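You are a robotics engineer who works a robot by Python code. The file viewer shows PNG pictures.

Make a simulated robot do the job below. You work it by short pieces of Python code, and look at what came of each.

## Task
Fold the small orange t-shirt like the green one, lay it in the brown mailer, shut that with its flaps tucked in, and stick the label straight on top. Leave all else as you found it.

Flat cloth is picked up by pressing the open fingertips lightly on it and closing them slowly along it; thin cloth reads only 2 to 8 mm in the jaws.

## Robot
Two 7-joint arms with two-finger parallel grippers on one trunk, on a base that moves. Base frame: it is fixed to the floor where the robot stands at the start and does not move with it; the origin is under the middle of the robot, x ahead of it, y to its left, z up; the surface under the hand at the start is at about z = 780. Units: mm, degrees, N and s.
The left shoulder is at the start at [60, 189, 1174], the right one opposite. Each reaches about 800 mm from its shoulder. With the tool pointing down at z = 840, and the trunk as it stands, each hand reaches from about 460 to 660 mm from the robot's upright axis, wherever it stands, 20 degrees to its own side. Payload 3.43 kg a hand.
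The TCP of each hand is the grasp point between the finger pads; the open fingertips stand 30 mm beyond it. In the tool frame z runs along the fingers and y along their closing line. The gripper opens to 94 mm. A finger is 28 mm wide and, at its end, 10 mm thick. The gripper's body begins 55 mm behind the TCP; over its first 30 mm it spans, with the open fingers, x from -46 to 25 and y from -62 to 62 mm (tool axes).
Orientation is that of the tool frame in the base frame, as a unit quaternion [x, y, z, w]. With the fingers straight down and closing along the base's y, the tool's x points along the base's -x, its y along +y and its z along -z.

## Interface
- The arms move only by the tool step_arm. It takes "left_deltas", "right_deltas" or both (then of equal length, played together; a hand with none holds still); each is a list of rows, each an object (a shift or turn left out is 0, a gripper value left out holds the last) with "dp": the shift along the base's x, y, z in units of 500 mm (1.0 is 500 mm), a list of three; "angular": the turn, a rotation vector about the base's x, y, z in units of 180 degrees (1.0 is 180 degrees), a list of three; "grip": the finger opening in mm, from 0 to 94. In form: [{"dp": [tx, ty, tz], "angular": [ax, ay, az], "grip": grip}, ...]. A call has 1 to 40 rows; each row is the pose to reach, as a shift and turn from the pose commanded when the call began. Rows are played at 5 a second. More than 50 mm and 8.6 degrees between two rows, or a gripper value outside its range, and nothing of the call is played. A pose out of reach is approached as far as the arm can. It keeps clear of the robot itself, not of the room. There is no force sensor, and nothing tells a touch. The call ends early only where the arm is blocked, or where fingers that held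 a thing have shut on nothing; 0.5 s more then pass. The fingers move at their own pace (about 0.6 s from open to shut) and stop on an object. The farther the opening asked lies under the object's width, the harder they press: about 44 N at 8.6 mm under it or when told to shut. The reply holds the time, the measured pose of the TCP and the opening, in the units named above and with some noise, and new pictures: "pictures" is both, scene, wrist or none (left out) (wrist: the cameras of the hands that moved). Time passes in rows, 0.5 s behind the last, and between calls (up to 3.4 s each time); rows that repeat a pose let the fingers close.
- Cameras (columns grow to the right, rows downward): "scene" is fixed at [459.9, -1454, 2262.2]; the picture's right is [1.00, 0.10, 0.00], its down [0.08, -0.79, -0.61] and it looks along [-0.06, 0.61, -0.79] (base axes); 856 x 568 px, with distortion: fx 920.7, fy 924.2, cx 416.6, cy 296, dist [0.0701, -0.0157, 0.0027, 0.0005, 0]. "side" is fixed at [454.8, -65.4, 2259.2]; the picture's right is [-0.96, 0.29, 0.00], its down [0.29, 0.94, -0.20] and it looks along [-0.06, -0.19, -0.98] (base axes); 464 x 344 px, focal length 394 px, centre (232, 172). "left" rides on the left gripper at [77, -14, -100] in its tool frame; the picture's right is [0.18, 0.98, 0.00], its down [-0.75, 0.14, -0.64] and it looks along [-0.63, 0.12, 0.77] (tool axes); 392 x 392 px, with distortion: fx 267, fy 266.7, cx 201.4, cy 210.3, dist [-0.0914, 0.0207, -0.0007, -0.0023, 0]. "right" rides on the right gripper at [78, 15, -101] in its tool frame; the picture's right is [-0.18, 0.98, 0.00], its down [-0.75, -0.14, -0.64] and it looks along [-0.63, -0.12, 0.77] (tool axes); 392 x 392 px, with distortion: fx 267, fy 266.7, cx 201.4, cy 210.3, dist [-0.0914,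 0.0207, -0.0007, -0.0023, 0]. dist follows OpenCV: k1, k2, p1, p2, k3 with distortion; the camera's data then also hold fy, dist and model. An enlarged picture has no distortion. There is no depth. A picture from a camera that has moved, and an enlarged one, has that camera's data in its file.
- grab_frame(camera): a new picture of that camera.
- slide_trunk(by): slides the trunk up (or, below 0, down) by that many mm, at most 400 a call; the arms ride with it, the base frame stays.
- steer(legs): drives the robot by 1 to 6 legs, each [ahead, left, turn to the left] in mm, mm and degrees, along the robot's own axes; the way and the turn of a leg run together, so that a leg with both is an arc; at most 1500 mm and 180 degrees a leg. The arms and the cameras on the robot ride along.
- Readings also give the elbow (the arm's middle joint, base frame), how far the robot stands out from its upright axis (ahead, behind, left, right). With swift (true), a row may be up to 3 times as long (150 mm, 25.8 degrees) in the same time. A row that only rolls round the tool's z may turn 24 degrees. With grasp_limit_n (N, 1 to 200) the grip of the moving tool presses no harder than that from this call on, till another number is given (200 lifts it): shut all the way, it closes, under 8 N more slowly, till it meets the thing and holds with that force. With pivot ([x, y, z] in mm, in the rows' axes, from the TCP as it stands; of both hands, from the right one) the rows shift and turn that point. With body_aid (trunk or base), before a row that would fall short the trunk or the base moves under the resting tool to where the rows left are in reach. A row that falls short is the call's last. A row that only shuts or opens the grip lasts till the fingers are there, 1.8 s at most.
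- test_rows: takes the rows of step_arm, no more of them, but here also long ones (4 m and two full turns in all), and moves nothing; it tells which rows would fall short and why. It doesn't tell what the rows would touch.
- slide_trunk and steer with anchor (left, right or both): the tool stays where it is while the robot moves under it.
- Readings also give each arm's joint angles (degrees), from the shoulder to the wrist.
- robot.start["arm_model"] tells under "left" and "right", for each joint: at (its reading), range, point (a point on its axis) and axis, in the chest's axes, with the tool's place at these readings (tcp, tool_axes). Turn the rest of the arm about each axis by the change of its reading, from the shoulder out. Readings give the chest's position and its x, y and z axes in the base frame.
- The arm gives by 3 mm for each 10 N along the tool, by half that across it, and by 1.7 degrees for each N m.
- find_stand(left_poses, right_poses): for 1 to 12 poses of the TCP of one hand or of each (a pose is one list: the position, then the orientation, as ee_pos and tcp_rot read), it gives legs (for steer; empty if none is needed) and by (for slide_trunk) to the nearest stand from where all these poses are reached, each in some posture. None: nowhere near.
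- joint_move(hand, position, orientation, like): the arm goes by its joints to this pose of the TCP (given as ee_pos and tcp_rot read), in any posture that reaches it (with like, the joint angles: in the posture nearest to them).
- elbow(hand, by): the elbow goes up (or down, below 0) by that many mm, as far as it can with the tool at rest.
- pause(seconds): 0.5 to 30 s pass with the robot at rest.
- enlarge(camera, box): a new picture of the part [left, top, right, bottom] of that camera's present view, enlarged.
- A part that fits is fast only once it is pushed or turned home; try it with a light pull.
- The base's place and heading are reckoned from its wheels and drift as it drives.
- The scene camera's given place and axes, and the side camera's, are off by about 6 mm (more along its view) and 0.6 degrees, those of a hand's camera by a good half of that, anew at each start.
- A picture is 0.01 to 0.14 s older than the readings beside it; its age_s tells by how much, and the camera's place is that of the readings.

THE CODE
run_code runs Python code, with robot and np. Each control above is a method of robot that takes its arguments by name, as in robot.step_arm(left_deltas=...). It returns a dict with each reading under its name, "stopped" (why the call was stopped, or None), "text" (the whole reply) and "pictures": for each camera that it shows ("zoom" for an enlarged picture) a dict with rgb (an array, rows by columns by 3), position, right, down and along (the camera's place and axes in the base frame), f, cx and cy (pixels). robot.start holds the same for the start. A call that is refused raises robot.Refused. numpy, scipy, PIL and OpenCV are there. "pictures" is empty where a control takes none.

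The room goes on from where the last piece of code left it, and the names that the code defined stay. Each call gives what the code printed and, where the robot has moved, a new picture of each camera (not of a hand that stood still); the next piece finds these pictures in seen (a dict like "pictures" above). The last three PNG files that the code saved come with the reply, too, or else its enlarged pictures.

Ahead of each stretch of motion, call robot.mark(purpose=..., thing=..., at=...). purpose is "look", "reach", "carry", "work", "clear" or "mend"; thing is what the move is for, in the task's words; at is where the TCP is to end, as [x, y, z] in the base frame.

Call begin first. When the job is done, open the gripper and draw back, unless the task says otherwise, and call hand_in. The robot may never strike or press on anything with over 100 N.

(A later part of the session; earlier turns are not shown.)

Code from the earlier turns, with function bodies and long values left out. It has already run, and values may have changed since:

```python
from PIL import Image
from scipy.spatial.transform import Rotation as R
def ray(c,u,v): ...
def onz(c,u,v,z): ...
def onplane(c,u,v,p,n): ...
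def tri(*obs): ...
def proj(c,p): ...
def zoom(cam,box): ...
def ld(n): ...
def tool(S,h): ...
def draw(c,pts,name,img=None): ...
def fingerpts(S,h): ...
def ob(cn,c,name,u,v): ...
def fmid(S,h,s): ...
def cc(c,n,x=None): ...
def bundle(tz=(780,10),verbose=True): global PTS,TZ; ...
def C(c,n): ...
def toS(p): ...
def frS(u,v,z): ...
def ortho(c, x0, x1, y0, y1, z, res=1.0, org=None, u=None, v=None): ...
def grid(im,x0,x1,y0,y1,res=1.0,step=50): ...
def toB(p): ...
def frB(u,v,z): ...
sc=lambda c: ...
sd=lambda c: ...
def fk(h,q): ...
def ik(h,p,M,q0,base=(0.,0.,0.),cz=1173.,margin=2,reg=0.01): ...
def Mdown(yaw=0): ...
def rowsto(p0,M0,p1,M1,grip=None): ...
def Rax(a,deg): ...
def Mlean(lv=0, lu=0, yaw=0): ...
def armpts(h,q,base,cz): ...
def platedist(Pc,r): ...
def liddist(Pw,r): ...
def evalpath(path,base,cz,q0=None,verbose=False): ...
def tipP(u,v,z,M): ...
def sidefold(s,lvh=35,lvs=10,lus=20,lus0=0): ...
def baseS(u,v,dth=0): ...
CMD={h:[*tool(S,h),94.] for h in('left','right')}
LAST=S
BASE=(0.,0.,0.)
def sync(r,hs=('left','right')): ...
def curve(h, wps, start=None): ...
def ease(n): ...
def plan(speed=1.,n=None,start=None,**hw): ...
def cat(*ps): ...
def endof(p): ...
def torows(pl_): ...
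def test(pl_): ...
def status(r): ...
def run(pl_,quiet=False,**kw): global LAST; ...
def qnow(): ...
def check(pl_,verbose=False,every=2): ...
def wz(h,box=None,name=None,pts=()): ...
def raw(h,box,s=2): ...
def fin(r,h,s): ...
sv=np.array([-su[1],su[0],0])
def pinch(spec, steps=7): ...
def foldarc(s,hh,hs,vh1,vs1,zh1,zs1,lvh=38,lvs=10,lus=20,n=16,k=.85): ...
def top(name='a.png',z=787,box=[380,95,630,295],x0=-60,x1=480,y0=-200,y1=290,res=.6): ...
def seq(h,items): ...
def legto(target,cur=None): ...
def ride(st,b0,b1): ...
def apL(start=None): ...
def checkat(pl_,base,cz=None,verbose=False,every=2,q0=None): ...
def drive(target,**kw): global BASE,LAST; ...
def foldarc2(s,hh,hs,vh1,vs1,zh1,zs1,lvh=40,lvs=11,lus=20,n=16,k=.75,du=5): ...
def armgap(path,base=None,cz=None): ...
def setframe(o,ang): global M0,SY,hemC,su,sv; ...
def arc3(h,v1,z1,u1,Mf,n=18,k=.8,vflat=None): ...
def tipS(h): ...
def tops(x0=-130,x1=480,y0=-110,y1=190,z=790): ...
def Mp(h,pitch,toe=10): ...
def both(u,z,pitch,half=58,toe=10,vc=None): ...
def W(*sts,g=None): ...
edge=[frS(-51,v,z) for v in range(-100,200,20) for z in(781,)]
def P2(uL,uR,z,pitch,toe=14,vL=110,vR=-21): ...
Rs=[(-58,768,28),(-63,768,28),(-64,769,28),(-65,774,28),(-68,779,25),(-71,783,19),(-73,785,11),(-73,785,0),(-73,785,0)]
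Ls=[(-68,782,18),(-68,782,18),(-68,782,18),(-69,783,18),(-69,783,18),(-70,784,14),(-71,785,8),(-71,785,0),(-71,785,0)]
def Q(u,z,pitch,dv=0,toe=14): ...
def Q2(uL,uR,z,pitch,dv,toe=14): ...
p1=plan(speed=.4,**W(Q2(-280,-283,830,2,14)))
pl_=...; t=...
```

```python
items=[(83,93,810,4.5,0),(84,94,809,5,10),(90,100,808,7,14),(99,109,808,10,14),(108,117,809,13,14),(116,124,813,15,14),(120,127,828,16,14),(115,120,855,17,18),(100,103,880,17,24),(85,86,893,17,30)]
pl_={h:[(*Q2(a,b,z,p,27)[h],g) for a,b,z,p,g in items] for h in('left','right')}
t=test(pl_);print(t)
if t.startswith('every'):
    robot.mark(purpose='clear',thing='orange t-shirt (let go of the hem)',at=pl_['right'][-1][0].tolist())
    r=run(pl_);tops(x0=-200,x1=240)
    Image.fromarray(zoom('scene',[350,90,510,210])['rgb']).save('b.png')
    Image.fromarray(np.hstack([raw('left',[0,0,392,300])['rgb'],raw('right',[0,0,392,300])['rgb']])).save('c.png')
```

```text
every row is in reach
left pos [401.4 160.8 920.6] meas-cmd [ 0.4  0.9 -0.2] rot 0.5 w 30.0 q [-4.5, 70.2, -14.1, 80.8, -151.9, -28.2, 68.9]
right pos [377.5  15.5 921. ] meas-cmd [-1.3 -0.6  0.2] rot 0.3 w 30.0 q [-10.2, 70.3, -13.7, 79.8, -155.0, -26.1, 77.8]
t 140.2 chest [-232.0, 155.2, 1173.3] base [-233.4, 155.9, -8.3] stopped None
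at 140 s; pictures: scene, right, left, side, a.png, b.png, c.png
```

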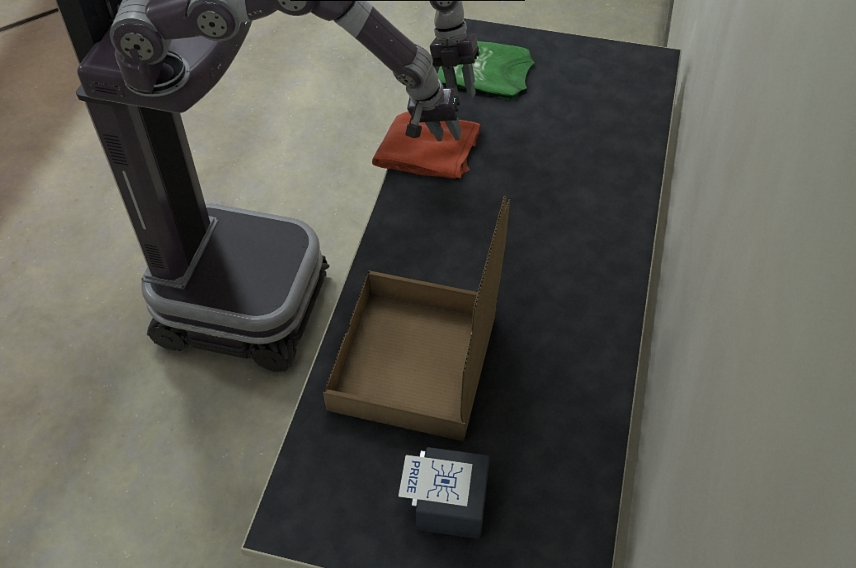

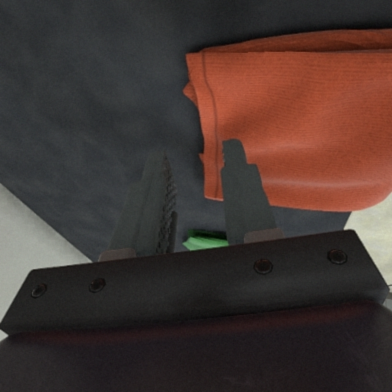

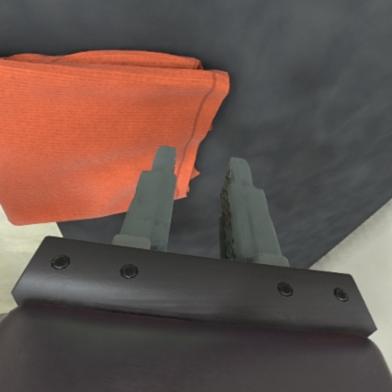

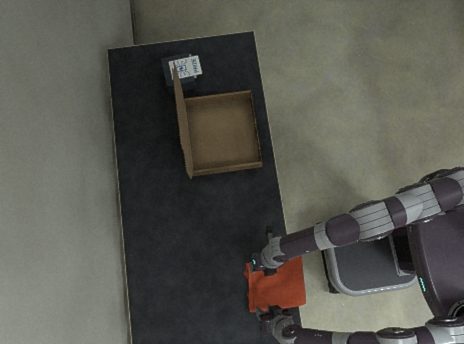

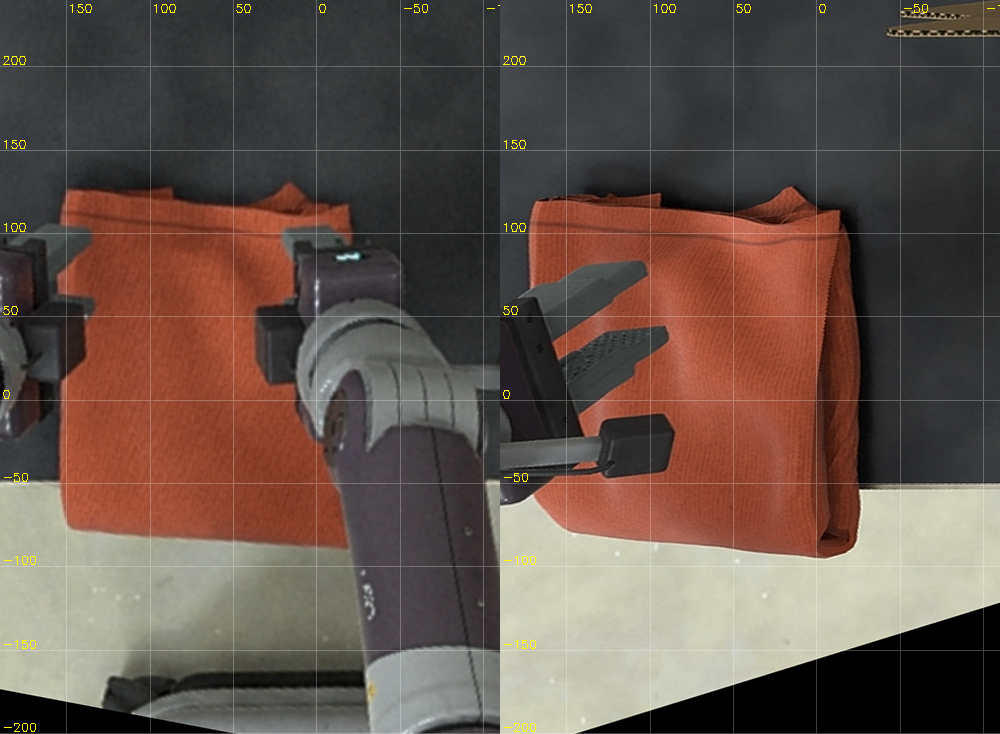

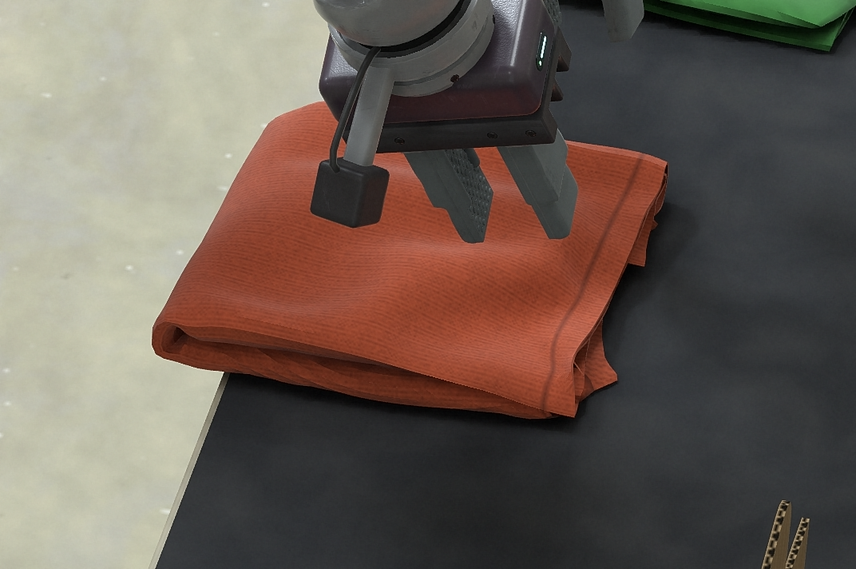

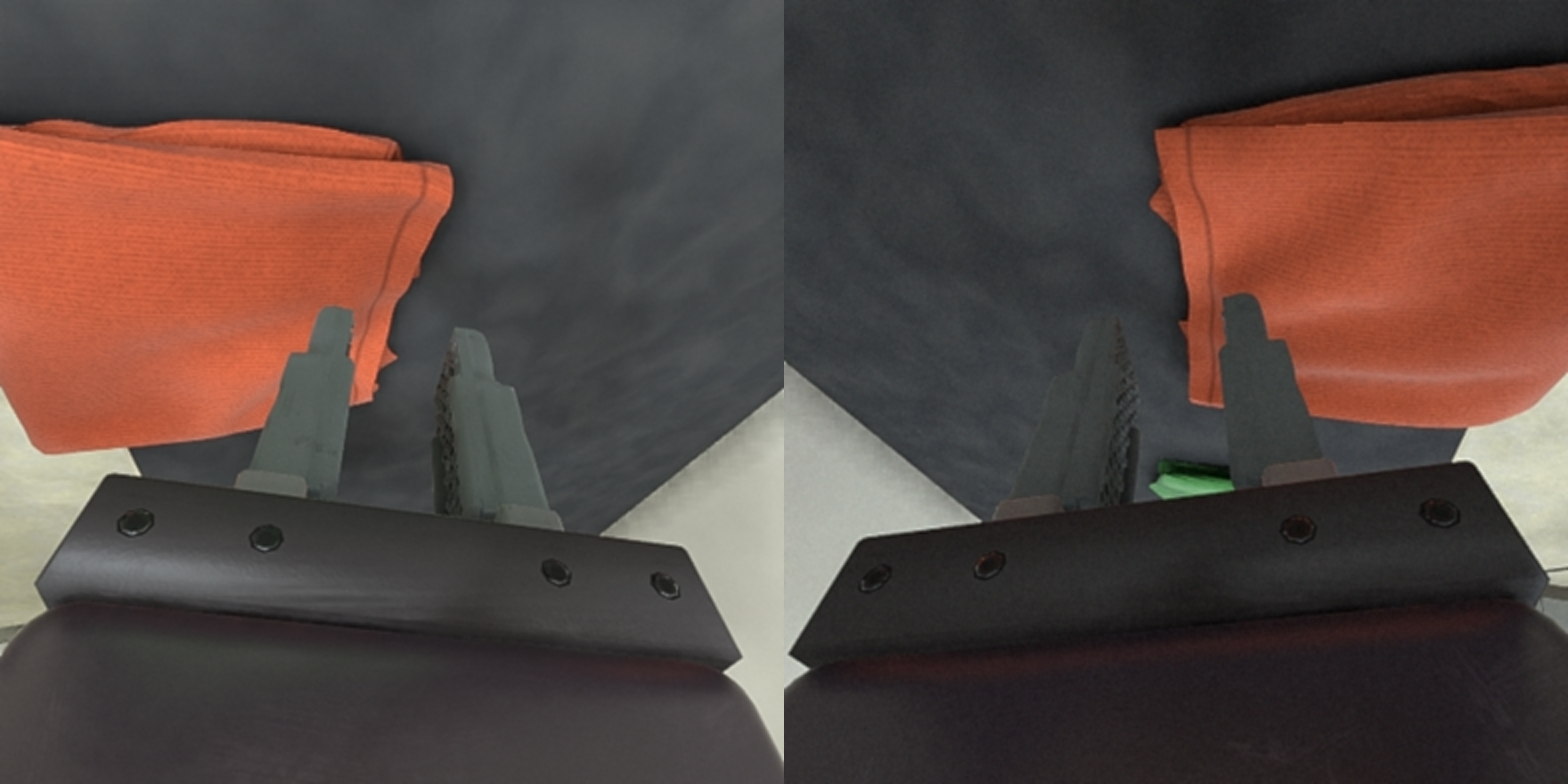

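```python
def G(u,z,pitch,toe=9,du=0): return P2(u+du,u,z,pitch,toe,119,19)
pl_=plan(speed=1.,**W(G(-50,885,45,13),G(-128,835,75,11),G(-120,797,88,9),G(-100,792,90,9),g=[45,58,60,60]))
print(len(pl_['left']));t=test(pl_);print(t)
if t.startswith('every'):
    robot.mark(purpose='reach',thing='orange t-shirt (folded edge)',at=G(-60,792,90)['right'][0].tolist())
    r=run(pl_)
    wl=cc(raw('left',[40,30,360,300]),'left');wr=cc(raw('right',[40,30,360,300]),'right')
    Image.fromarray(np.hstack([wl['rgb'],wr['rgb']])).save('c.png')
    zS=raw('side',[240,240,330,320]);draw(sd(zS),fingerpts(LAST,'right')+fingerpts(LAST,'left')+edge,'b.png')
```

```text
12
every row is in reach
left pos [195.2 173.3 792.2] meas-cmd [1.  0.8 0.2] rot 0.4 w 59.1 q [-24.5, 72.5, 74.8, 46.7, 15.1, -103.4, -86.1]
right pos [176.4  64.3 792.1] meas-cmd [-0.4 -0.2  0.1] rot 0.2 w 59.1 q [-39.3, 74.9, 66.4, 50.6, 31.4, -100.3, -83.9]
t 144.9 chest [-234.5, 155.8, 1168.2] base [-233.4, 155.9, -8.3] stopped None
at 145 s; pictures: scene, right, left, side, c.png, b.png
```

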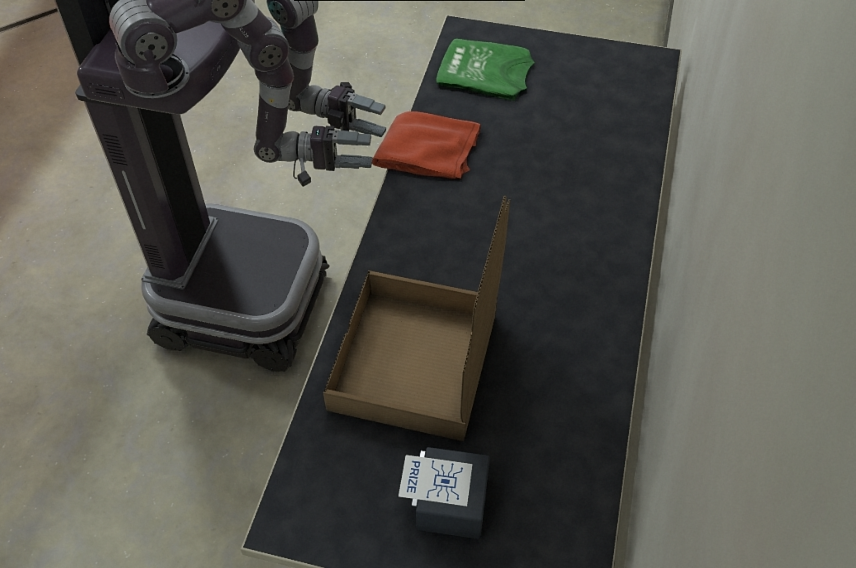

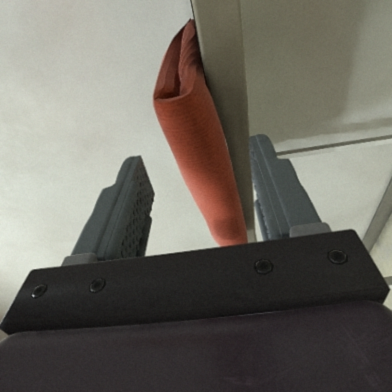

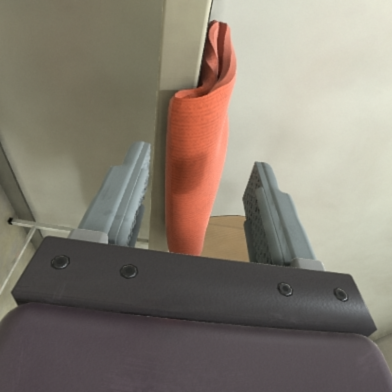

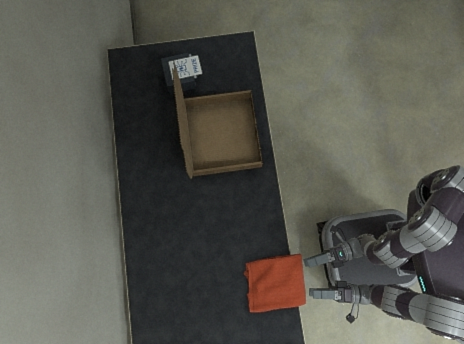

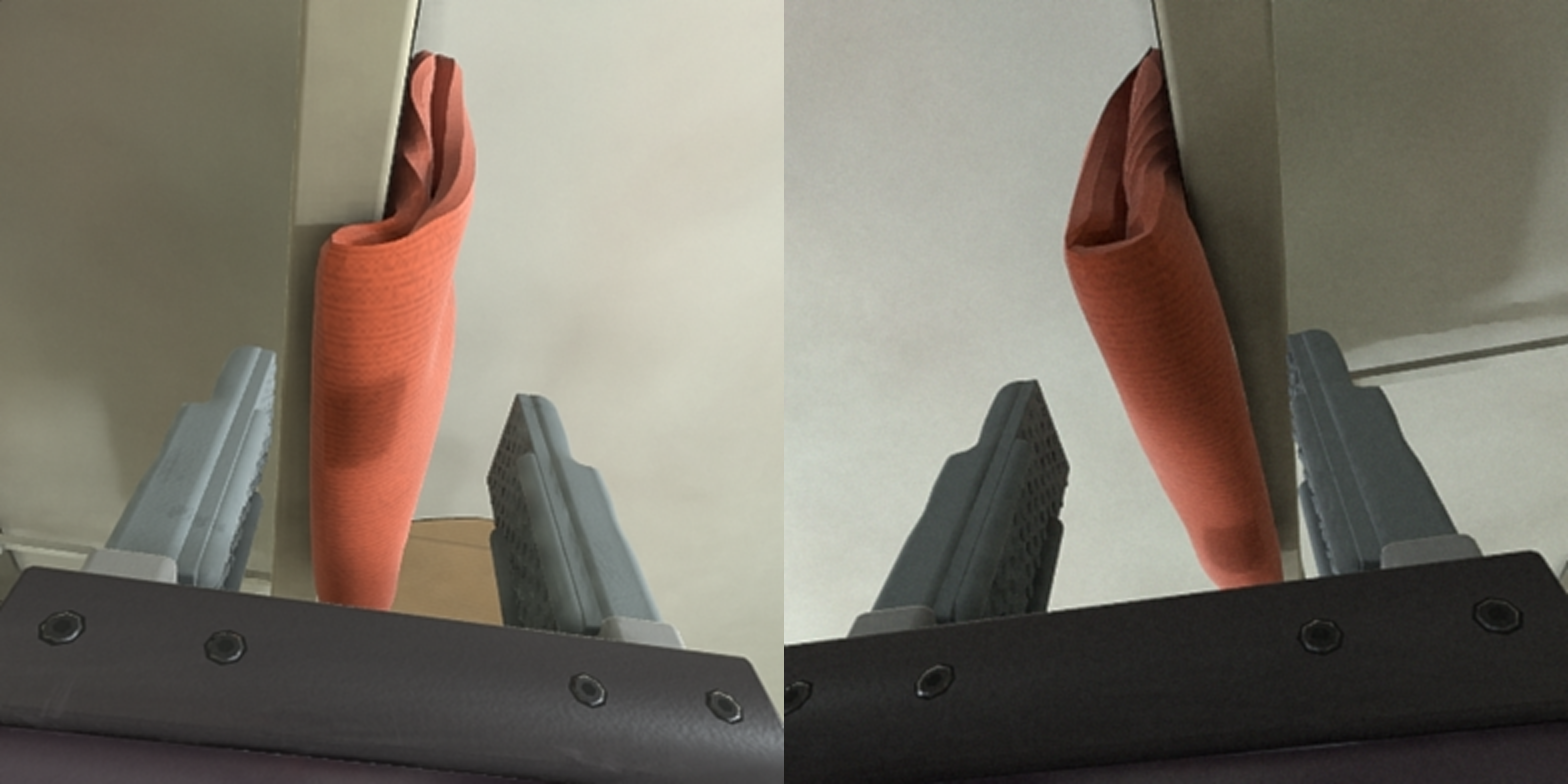

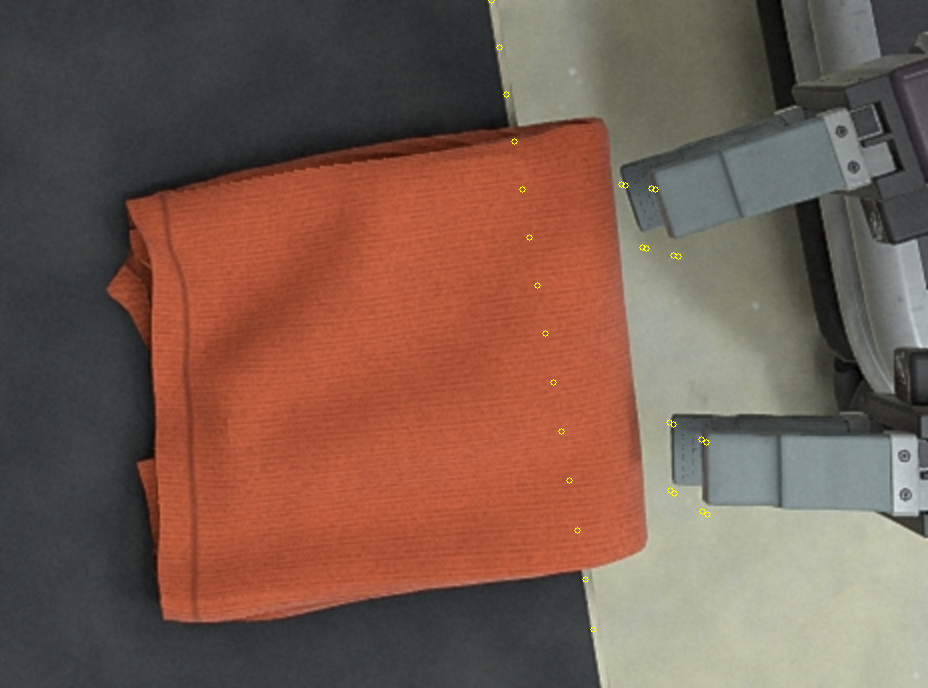

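```python
print([toS(onplane(wl,*uv,frS(0,119,0),sv)) for uv in[(313,400),(452,330),(380,420)]])
print([toS(onplane(wr,*uv,frS(0,19,0),sv)) for uv in[(1228-784,360),(1110-784,370)]])
def G2(uL,zL,uR,zR,pitch=90,toe=8):
    return {'left':P2(uL,0,zL,pitch,toe,120,18)['left'],'right':P2(0,uR,zR,pitch,toe,120,18)['right']}
p1=plan(speed=.4,**W(G2(-85,785,-85,792),G2(-60.5,785,-61,792),g=[66,66]))
e=endof(p1)
st=[G2(-60.5,787,-61,793),G2(-61,789,-61,794),G2(-61.5,791,-61,794),G2(-62,792,-61,794),G2(-62,793,-61,794),G2(-62,793,-61,794),G2(-62,793,-61,794)]
gs=[54,44,34,24,14,0,0]
p2={h:[(s_[h][0],s_[h][1],g) for s_,g in zip(st,gs)] for h in('left','right')}
pl_=cat(p1,p2);t=test(pl_);print(t)
if t.startswith('every'):
    r=run(pl_)
    Image.fromarray(np.hstack([raw('left',[90,20,310,240])['rgb'],raw('right',[90,20,310,240])['rgb']])).save('c.png')
    Image.fromarray(zoom('scene',[345,100,485,190])['rgb']).save('b.png')
```

```text
[array([-94.3, 119. , 769.6]), array([-49.4, 119. , 808. ]), array([-97.7, 119. , 787.4])]
[array([-90.6,  19. , 776.7]), array([-86.1,  19. , 808.1])]
every row is in reach
left pos [232.5 167.3 792.5] meas-cmd [ 0.8  0.4 -0.5] rot 0.4 w 8.6 q [-21.3, 73.1, 70.4, 45.0, 12.6, -98.3, -87.8]
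right pos [214.3  57.9 794.4] meas-cmd [-0.8  0.1  0.4] rot 0.6 w 8.9 q [-33.8, 75.0, 62.8, 49.4, 26.3, -96.2, -87.0]
t 152.3 chest [-234.2, 155.7, 1168.2] base [-233.4, 155.9, -8.3] stopped None
at 152 s; pictures: scene, right, left, side, c.png, b.png
```

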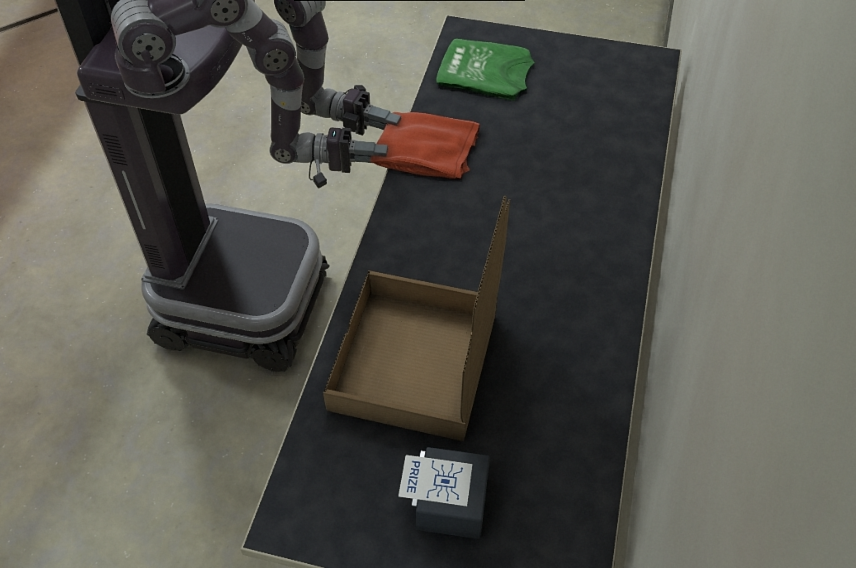

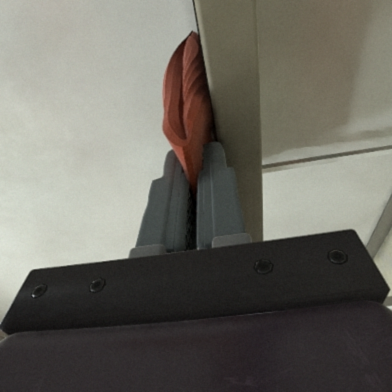

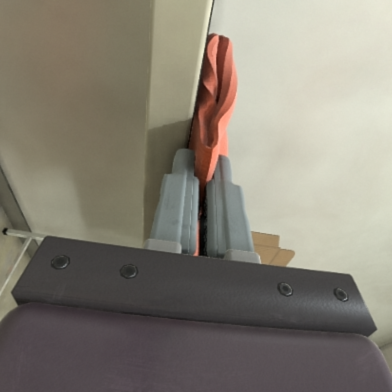

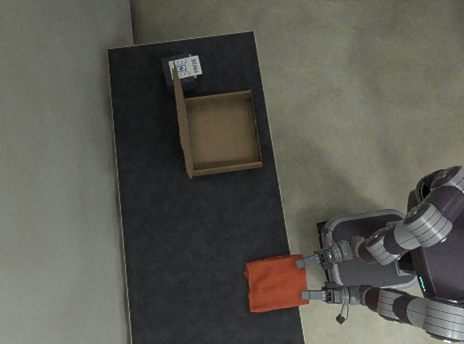

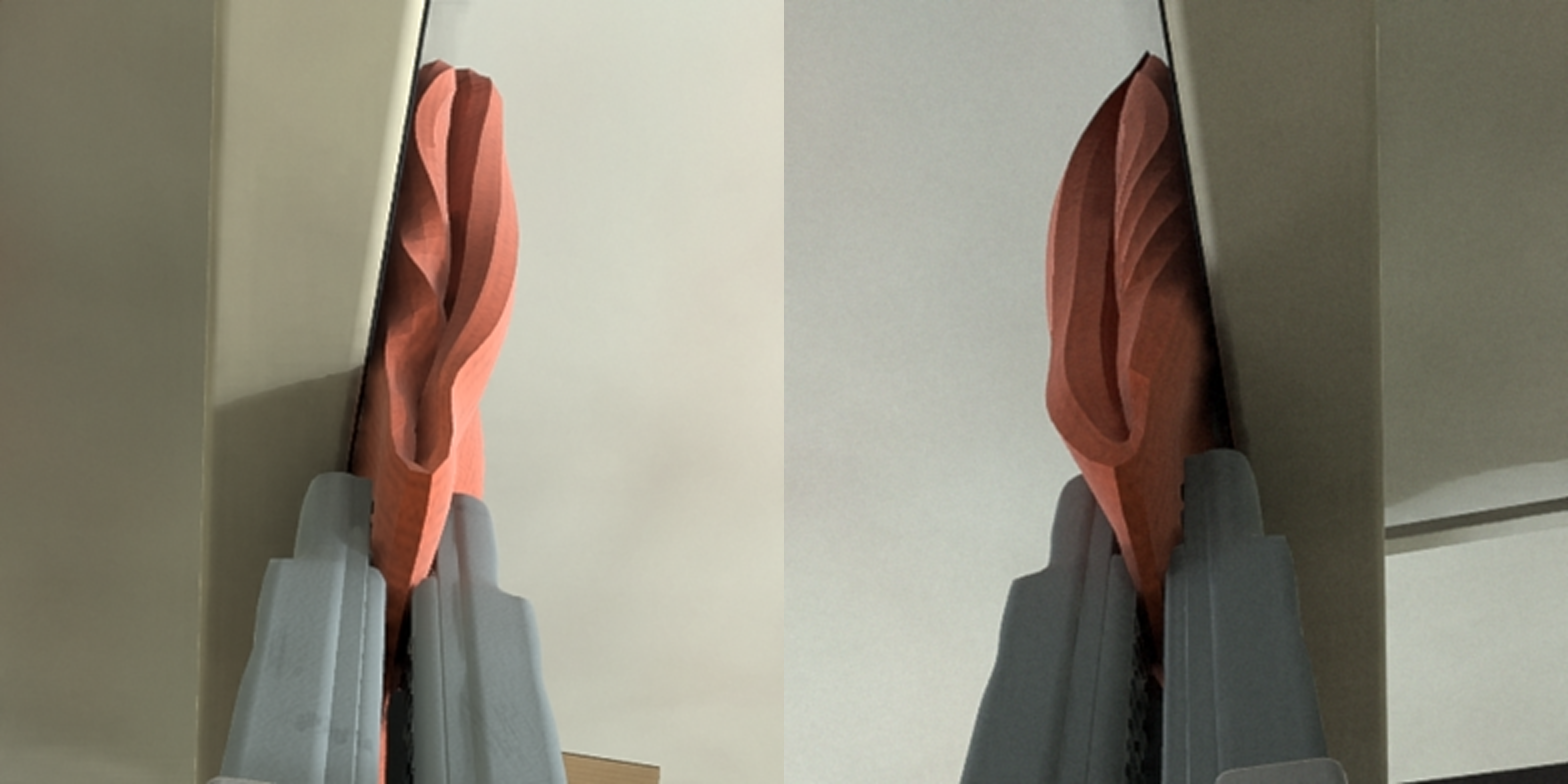

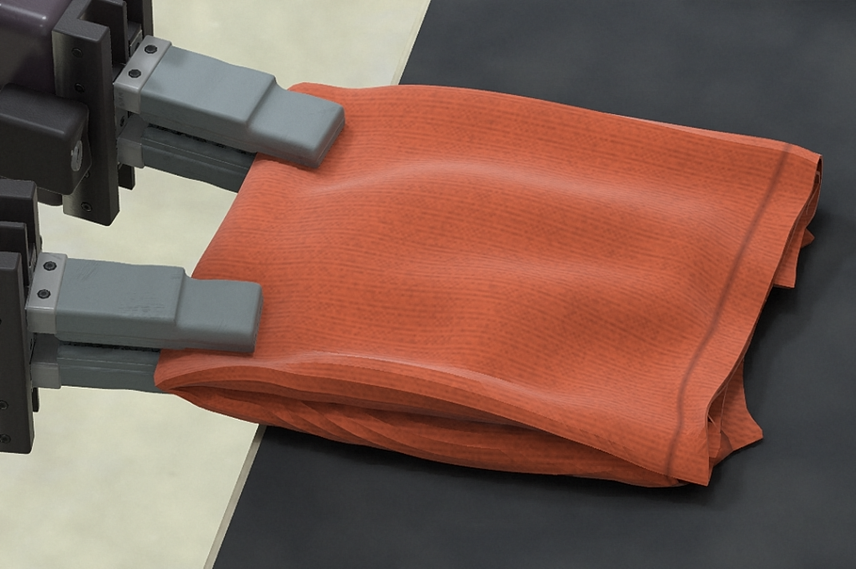

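```python
def G3(u,z,pitch,toe=8,dv=0): return P2(u,u,z,pitch,toe,120+dv,18+dv)
pl_=plan(speed=.85,**W(G3(-56,850,66),G3(-45,920,40),G3(-55,990,18,8,-4),G3(-140,1022,5,8,-14),G3(-245,1022,0,8,-24)))
print(len(pl_['left']),check(pl_));t=test(pl_);print(t)
if t.startswith('every'):
    robot.mark(purpose='carry',thing='orange t-shirt (to the mailer)',at=frB(205,-51,850).tolist())
    r=run(pl_)
    zH=zoom('scene',[240,0,440,170]);Image.fromarray(zH['rgb']).save('b.png')
```

```text
19 {'e': 0, 'plate': 63, 'arms': 27, 'lid': 400}
left hand would fall short: row 12, 14, 15, 16, 17 (row 12: the arm can't take that pose from this posture; short by 17.0 mm and 5.0 degrees; another posture of the arm reaches the last pose; with body_aid the robot looks for a place from which the rows are in reach)
right hand would fall short: row 12, 13, 14, 15, 16, 17, 18, 19 (row 12: the arm can't take that pose from this posture; short by 11.0 mm and 3.0 degrees; another posture of the arm reaches the last pose; with body_aid the robot looks for a place from which the rows are in reach)
at 152 s; pictures: scene, side
```

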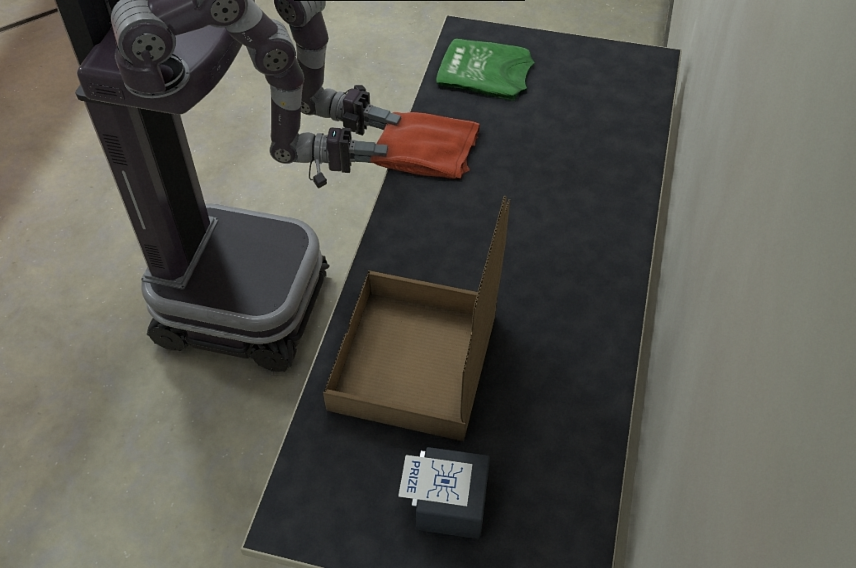

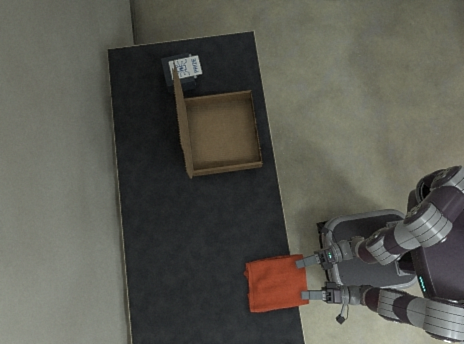

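```python
def G4(u,z,pitch,tL,tR,dv=0):
    return {'left':P2(u,u,z,pitch,tL,120+dv,18+dv)['left'],'right':P2(u,u,z,pitch,tR,120+dv,18+dv)['right']}
def short(t): return t[:260].replace('\n',' | ')
for name,sts in {
 'a':[G4(-56,850,66,8,8),G4(-45,920,45,8,8),G4(-55,990,35,8,8,-4),G4(-140,1022,30,8,8,-14),G4(-245,1022,25,8,8,-24)],
 'b':[G4(-56,850,66,10,12),G4(-45,920,40,9,12),G4(-55,990,18,5,7,-4),G4(-140,1022,8,5,5,-14),G4(-245,1022,4,6,6,-24)],
 'c':[G4(-56,850,66,8,8),G4(-45,920,40,6,6),G4(-55,990,18,3,3,-4),G4(-140,1022,8,3,3,-14),G4(-245,1022,4,5,5,-24)],
 'd':[G4(-56,850,70,8,8),G4(-50,920,55,8,8),G4(-65,990,48,8,8,-4),G4(-140,1022,42,8,8,-14),G4(-225,1022,38,8,8,-24)]}.items():
    pl_=plan(speed=.85,**W(*sts));print(name,check(pl_),short(test(pl_)))
```

```text
a {'e': 0, 'plate': 42, 'arms': 27, 'lid': 432} every row is in reach
b {'e': 0, 'plate': 64, 'arms': 18, 'lid': 403} every row is in reach
c {'e': 0, 'plate': 63, 'arms': 11, 'lid': 409} left hand would fall short: row 12, 13, 14, 15, 16, 17, 18, 19 (row 12: the arm can't take that pose from this posture; short by 17.0 mm and 5.0 degrees; another posture of the arm reaches the last pose; with body_aid the robot looks for a place from which the
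d {'e': 0, 'plate': 43, 'arms': 27, 'lid': 447} every row is in reach
at 152 s; pictures: scene, side
```

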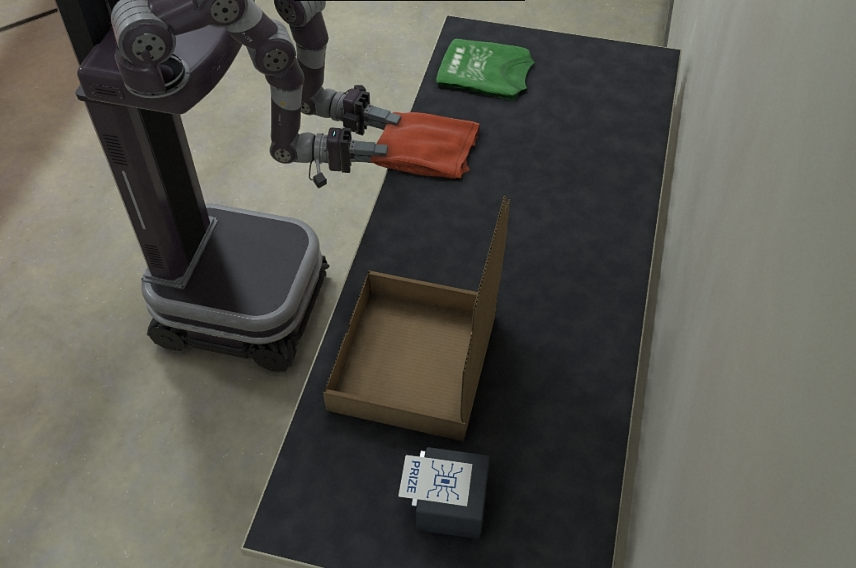

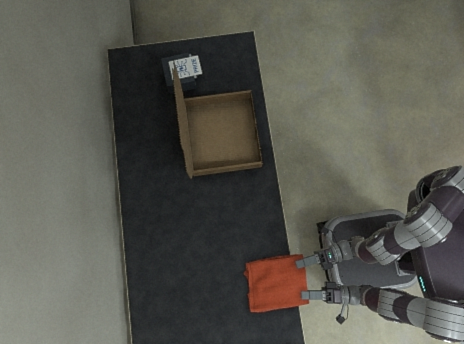

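```python
pl_=plan(speed=.85,**W(G4(-56,850,66,10,12),G4(-45,920,40,9,12),G4(-55,990,18,6,8,-4),G4(-140,1022,8,6,6,-14),G4(-245,1022,4,7,7,-24)))
em=plan(speed=1,start=endof(pl_),**W(*[G4(u-209,z,p,7,7,-24) for u,z,p in[(40,1015,4),(110,960,6),(170,880,8),(200,815,10),(225,812,22),(200,900,22)]]))
t=test(cat(pl_,em));print(len(pl_['left'])+len(em['left']),t)
if t.startswith('every'):
    robot.mark(purpose='carry',thing='orange t-shirt (to the mailer)',at=frB(205,-51,850).tolist())
    r=run(pl_)
    zH=zoom('scene',[240,0,440,170]);Image.fromarray(zH['rgb']).save('b.png')
```

```text
35 left hand would fall short: row 12, 13, 14, 15, 16, 17, 18, 19, 20, 21, 22, 23, 24, 25, 26, 27 (row 12: the arm can't take that pose from this posture; short by 16.0 mm and 4.0 degrees; another posture of the arm reaches the last pose; with body_aid the robot looks for a place from which the rows are in reach)
at 152 s; pictures: scene, side
```

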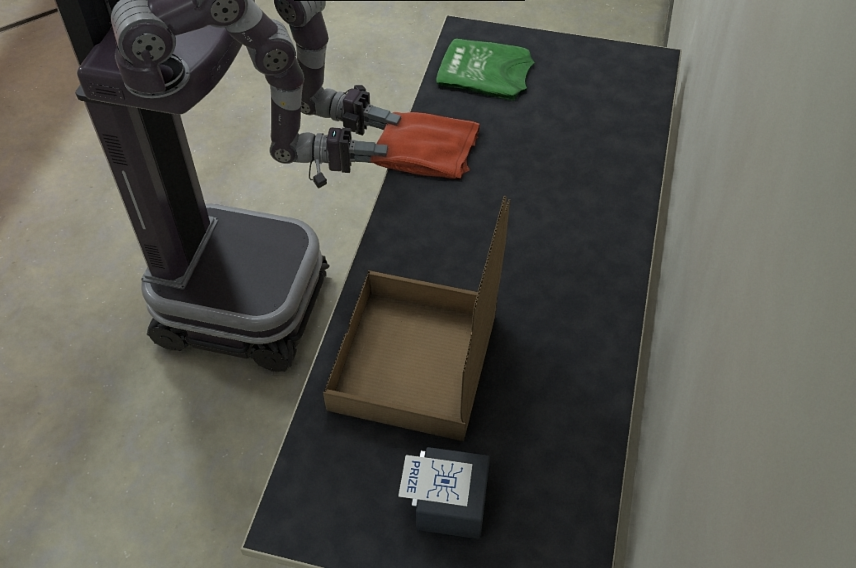

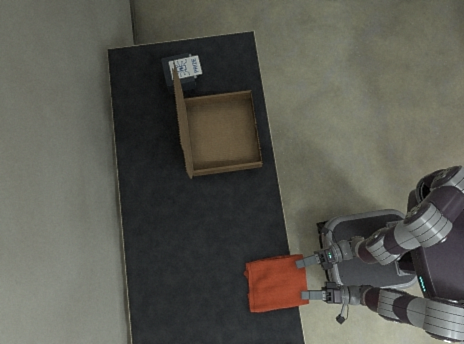

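```python
for tt in (12,14,16):
    pl_=plan(speed=.85,**W(G4(-56,850,66,9,9),G4(-45,920,40,tt-1,tt-1),G4(-55,990,20,tt,tt,-4),G4(-140,1022,10,tt,tt,-14),G4(-245,1022,5,tt,tt,-24)))
    em=plan(speed=1,start=endof(pl_),**W(*[G4(u-209,z,p,tt,tt,-24) for u,z,p in[(40,1015,5),(110,960,6),(170,880,8),(200,815,10),(225,812,22),(200,900,22)]]))
    t=test(cat(pl_,em));print(tt,short(t))
    if t.startswith('every'):break
if t.startswith('every'):
    TT=tt
    robot.mark(purpose='carry',thing='orange t-shirt (to the mailer)',at=frB(205,-51,850).tolist())
    r=run(pl_)
    zH=zoom('scene',[240,0,440,170]);Image.fromarray(zH['rgb']).save('b.png')
```

```text
12 left hand would fall short: row 12 (row 12: the arm can't take that pose from this posture; short by 18.0 mm and 5.0 degrees; another posture of the arm reaches the last pose; with body_aid the robot looks for a place from which the rows are in reach) | right ha
14 right hand would fall short: row 12 (row 12: the arm can't take that pose from this posture; short by 8.0 mm and 2.0 degrees; another posture of the arm reaches the last pose; with body_aid the robot looks for a place from which the rows are in reach)
16 every row is in reach
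left pos [  75.2  171.7 1050.4] meas-cmd [ 0.5 -0.4 -0.3] rot 0.2 w 8.2 q [-17.2, 7.5, 3.3, 142.2, -140.7, -22.3, 69.9]
right pos [  56.3   54.8 1050.5] meas-cmd [ 0.5 -0.3 -0.2] rot 0.5 w 8.2 q [-18.3, 12.8, -6.8, 147.7, -138.7, -21.2, 69.7]
t 156.8 chest [-234.9, 155.5, 1165.1] base [-233.4, 155.9, -8.3] stopped None
at 157 s; pictures: scene, right, left, side, b.png
```

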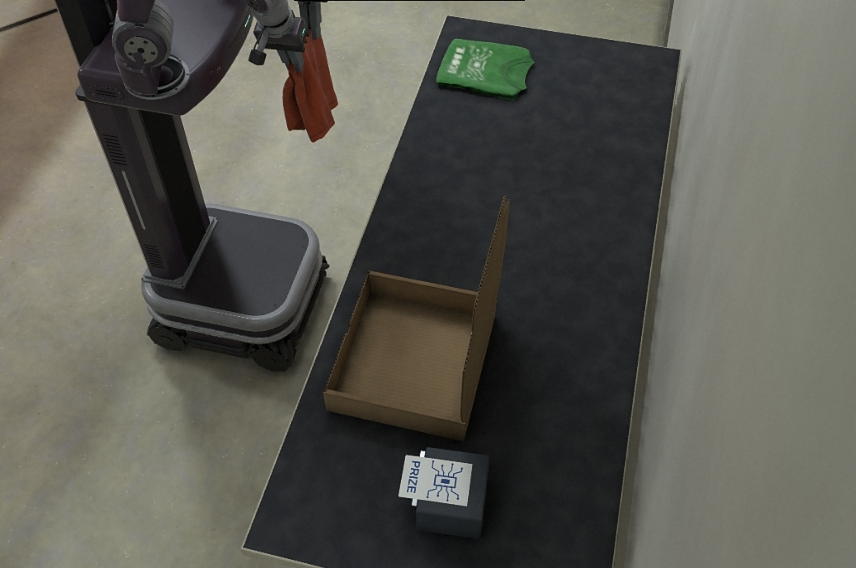

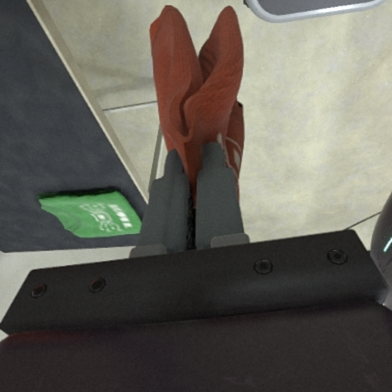

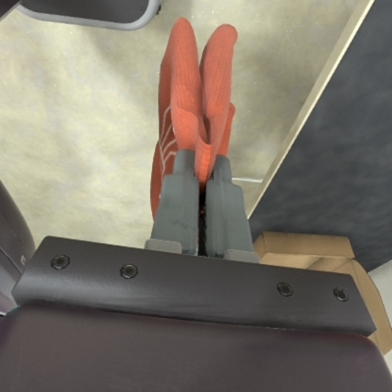

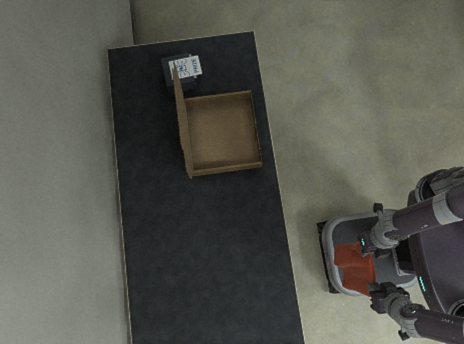

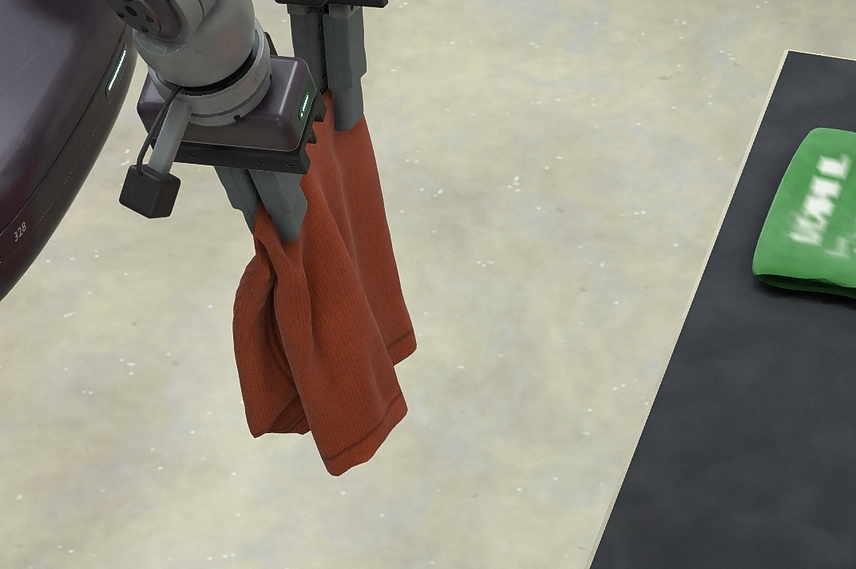

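```python
wl=cc(seen['left'],'left');wr=cc(seen['right'],'right')
for k,(a_,b_) in {'hemR':((335,476),(171,6)),'shR':((254,437),(229,6))}.items():
    p,e=tri((sc(zH),*a_),(wr,*b_));print(k,toS(p),e)
p,e=tri((sc(zH),416,349),(wl,227,24));print('hemL',toS(p),e)
print(toS(onplane(wl,182,17,frS(0,125,0),sv)))
# box frame from the latest calibration
FL,FR,BR=PTS['FLtop'],PTS['FRtop'],PTS['BRtop']
bv=FL-FR;bv[2]=0;bv/=np.linalg.norm(bv);bu=np.array([bv[1],-bv[0],0]);bO=(FL+FR)/2;bO[2]=0;BY=np.degrees(np.arctan2(bu[1],bu[0]));print(bO,BY,toS(bO),toB(BR))
EZ=np.array([0,0,1.])
def baseB(u,v,dth=0): p=frB(u,v,0);return (p[0],p[1],BY+dth)
def dust(s,phi,beta=58,dd=22,z=1032,uc=257.5,vc=130):
    f=np.radians(phi);b=np.radians(beta);d=np.cos(f)*s*bv-np.sin(f)*bu
    t=-d*np.cos(b)-EZ*np.sin(b);x=d*np.sin(b)-EZ*np.cos(b);M=np.array([x,np.cross(t,x),t]).T
    return frB(uc,s*vc,z)+d*dd-30*t,M
for u0 in(-340,-300):
  for cz in(1250,1330,1410):
    for beta in(50,60):
        path=[{'left':dust(1,f,beta),'right':dust(-1,f,beta)} for f in(0,30,60,90,115)]
        print(u0,cz,beta,evalpath(path,baseB(u0,0),cz,{'left':np.array([10,50,10,70,-30,40,-60.]),'right':np.array([10,50,10,70,-30,40,-60.])}))
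```

```text
hemR [-220.2  -29.7  831.7] [4.1, 4.1]
shR [-275.   -26.9  850.6] [4.3, 4.3]
hemL [-212.3  108.2  823.3] [0.7, 0.7]
[-260.6  125.   875.8]
[ 227.4 -474.9    0. ] -8.941349326793443 [   6.3 -510.1    0. ] [ 257.7 -144.4  848.6]
-340 1250 50 {'e': 51, 'plate': 196, 'arms': 14, 'lid': -21}
-340 1250 60 {'e': 30, 'plate': 259, 'arms': 42, 'lid': -30}
-340 1330 50 {'e': 38, 'plate': 164, 'arms': 14, 'lid': -24}
-340 1330 60 {'e': 16, 'plate': 215, 'arms': 42, 'lid': -36}
-340 1410 50 {'e': 34, 'plate': 124, 'arms': 14, 'lid': -24}
-340 1410 60 {'e': 11, 'plate': 169, 'arms': 42, 'lid': -38}
-300 1250 50 {'e': 35, 'plate': 175, 'arms': 14, 'lid': -27}
-300 1250 60 {'e': 13, 'plate': 219, 'arms': 42, 'lid': -39}
-300 1330 50 {'e': 32, 'plate': 144, 'arms': 14, 'lid': -29}
-300 1330 60 {'e': 0, 'plate': 183, 'arms': 42, 'lid': -39}
-300 1410 50 {'e': 39, 'plate': 115, 'arms': 14, 'lid': -28}
-300 1410 60 {'e': 0, 'plate': 139, 'arms': 42, 'lid': -39}
at 157 s; pictures: none, as the robot has not moved
```

```python
r=drive(baseB(-372,-5))
def tipB(h): return toB(CMD[h][0]+30*CMD[h][1][:,2])
print(tipB('left'),tipB('right'),toB(np.array([*BASE[:2],0])),BASE[2]-BY)
zC=zoom('scene',[230,140,400,290]);draw(sc(zC),fingerpts(LAST,'right')+fingerpts(LAST,'left'),'a.png')
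zS=raw('side',[245,75,345,175]);draw(sd(zS),fingerpts(LAST,'right')+fingerpts(LAST,'left'),'b.png')
```

```text
left pos [ 166.8 -421.2 1050.6] meas-cmd [0. 0. 0.] rot 0.0 w 8.2 q [-17.0, 7.5, 3.2, 142.2, -140.7, -22.4, 69.8]
right pos [ 146.  -538.4 1050.8] meas-cmd [0. 0. 0.] rot 0.0 w 8.2 q [-18.3, 12.7, -6.7, 147.7, -138.6, -21.3, 69.7]
t 163.1 chest [-143.3, -433.7, 1165.1] base [-144.5, -430.3, -9.0] stopped None
[ -65.8   35.3 1021.9] [ -67.9  -67.  1022.1] [-374.3  -13.8    0. ] -0.05865067320655726
at 163 s; pictures: scene, right, left, side, a.png, b.png
```

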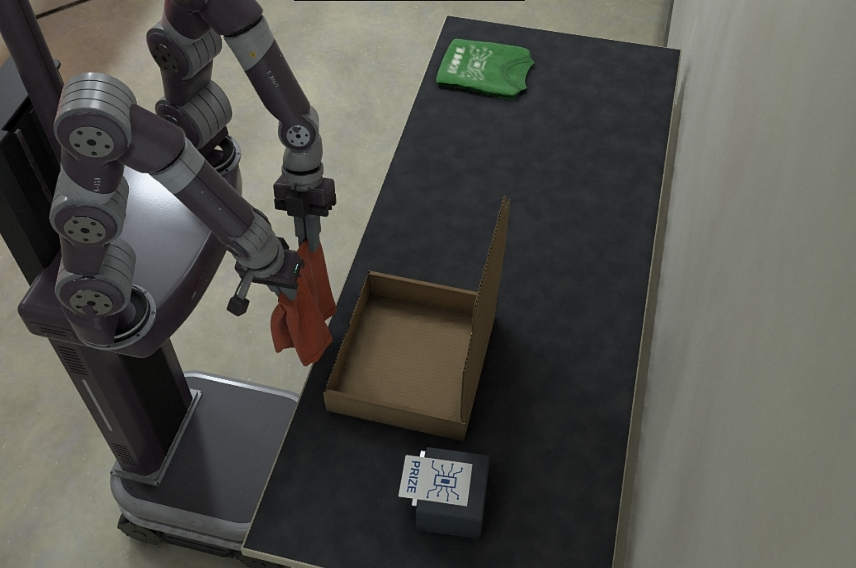

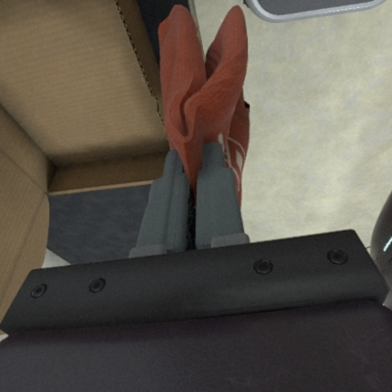

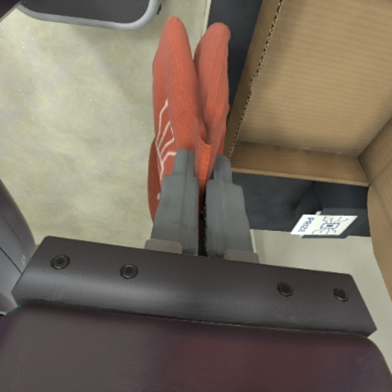

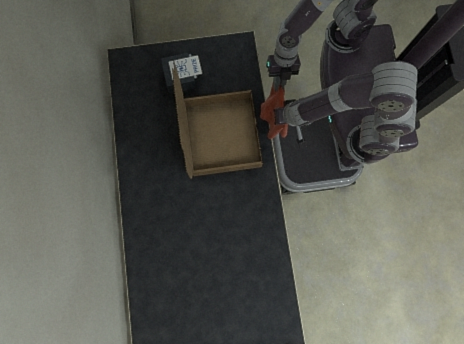

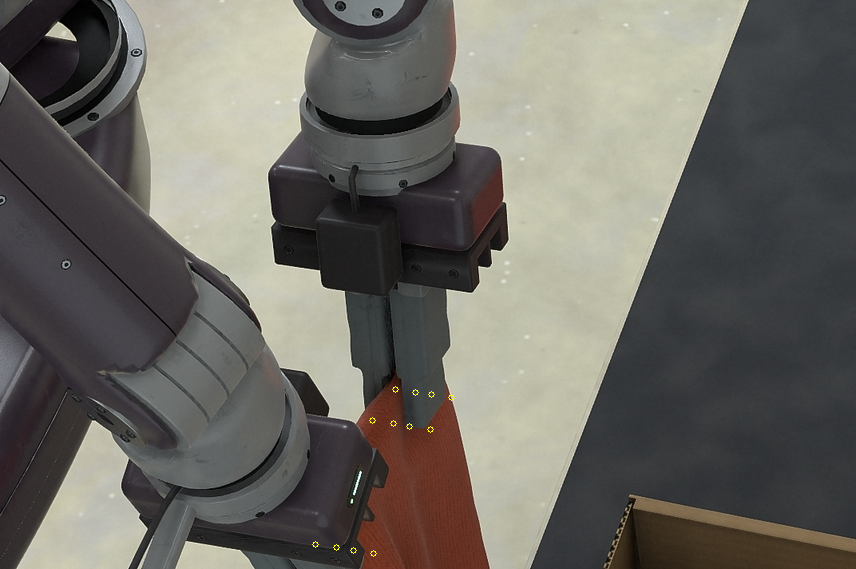

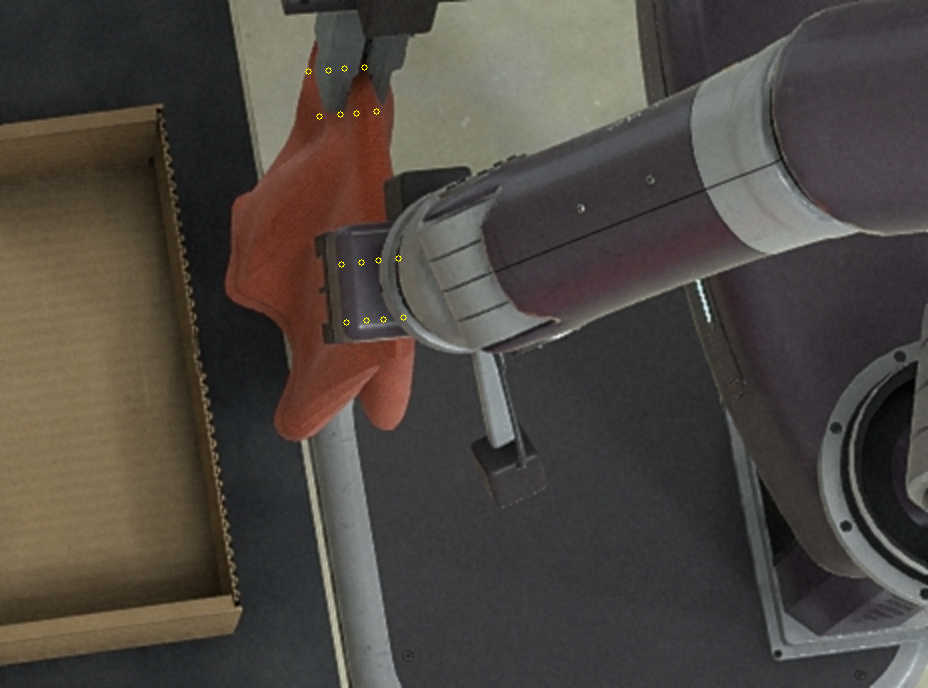

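```python
setframe(frB(0,0,784),BY)
def GB(u,z,pitch,tL,tR=None,vc=1,half=51.5):
    tR=tL if tR is None else tR
    return {'left':P2(u,u,z,pitch,tL,vc+half,vc-half)['left'],'right':P2(u,u,z,pitch,tR,vc+half,vc-half)['right']}
def inplane(h,u,z,pitch,vc=1):
    # lean that keeps the tool axis in the arm's vertical plane
    s=1 if h=='left' else -1;Rb=Rax(EZ,BASE[2]);sh=np.array([BASE[0],BASE[1],0])+Rb@np.array([59,s*189,0])
    d=frB(u,vc+s*51.5,0)-sh;a=abs(np.arctan2(d@bv,d@bu))
    return np.degrees(np.arctan(np.tan(a)*np.sin(np.radians(pitch))))
def GI(u,z,p,vc=1): return GB(u,z,p,inplane('left',u,z,p,vc),inplane('right',u,z,p,vc),vc)
for pk in (30,36,42):
    sts=[GB(-64,1005,pk*.65,16,vc=-8),GI(-58,990,pk,-2),GI(-10,985,pk-4),GI(40,966,pk-12),GI(75,935,14),GB(127,882,10,5),GB(165,845,10,5)]
    pl_=plan(speed=.6,**W(*sts))
    em=plan(speed=1,start=endof(pl_),**W(GB(195,815,10,5),GB(222,812,22,5),GB(200,900,22,5)))
    t=test(cat(pl_,em));print(pk,len(pl_['left']),[round(inplane(h,-58,990,pk),1) for h in('left','right')],short(t))
```

```text
30 19 [np.float64(13.4), np.float64(16.5)] right hand would fall short: row 6 (row 6: joint 2 at its end (1 is at the shoulder); short by 7.0 mm and 4.0 degrees; another posture of the arm reaches the last pose; with body_aid the robot looks for a place from which the rows are in reach)
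36 21 [np.float64(15.7), np.float64(19.2)] right hand would fall short: row 6 (row 6: joint 2 at its end (1 is at the shoulder); short by 5.0 mm and 4.0 degrees; another posture of the arm reaches the last pose; with body_aid the robot looks for a place from which the rows are in reach)
42 23 [np.float64(17.7), np.float64(21.6)] right hand would fall short: row 6 (row 6: joint 2 at its end (1 is at the shoulder); short by 4.0 mm and 4.0 degrees; another posture of the arm reaches the last pose; with body_aid the robot looks for a place from which the rows are in reach)
at 164 s; pictures: scene, side
```

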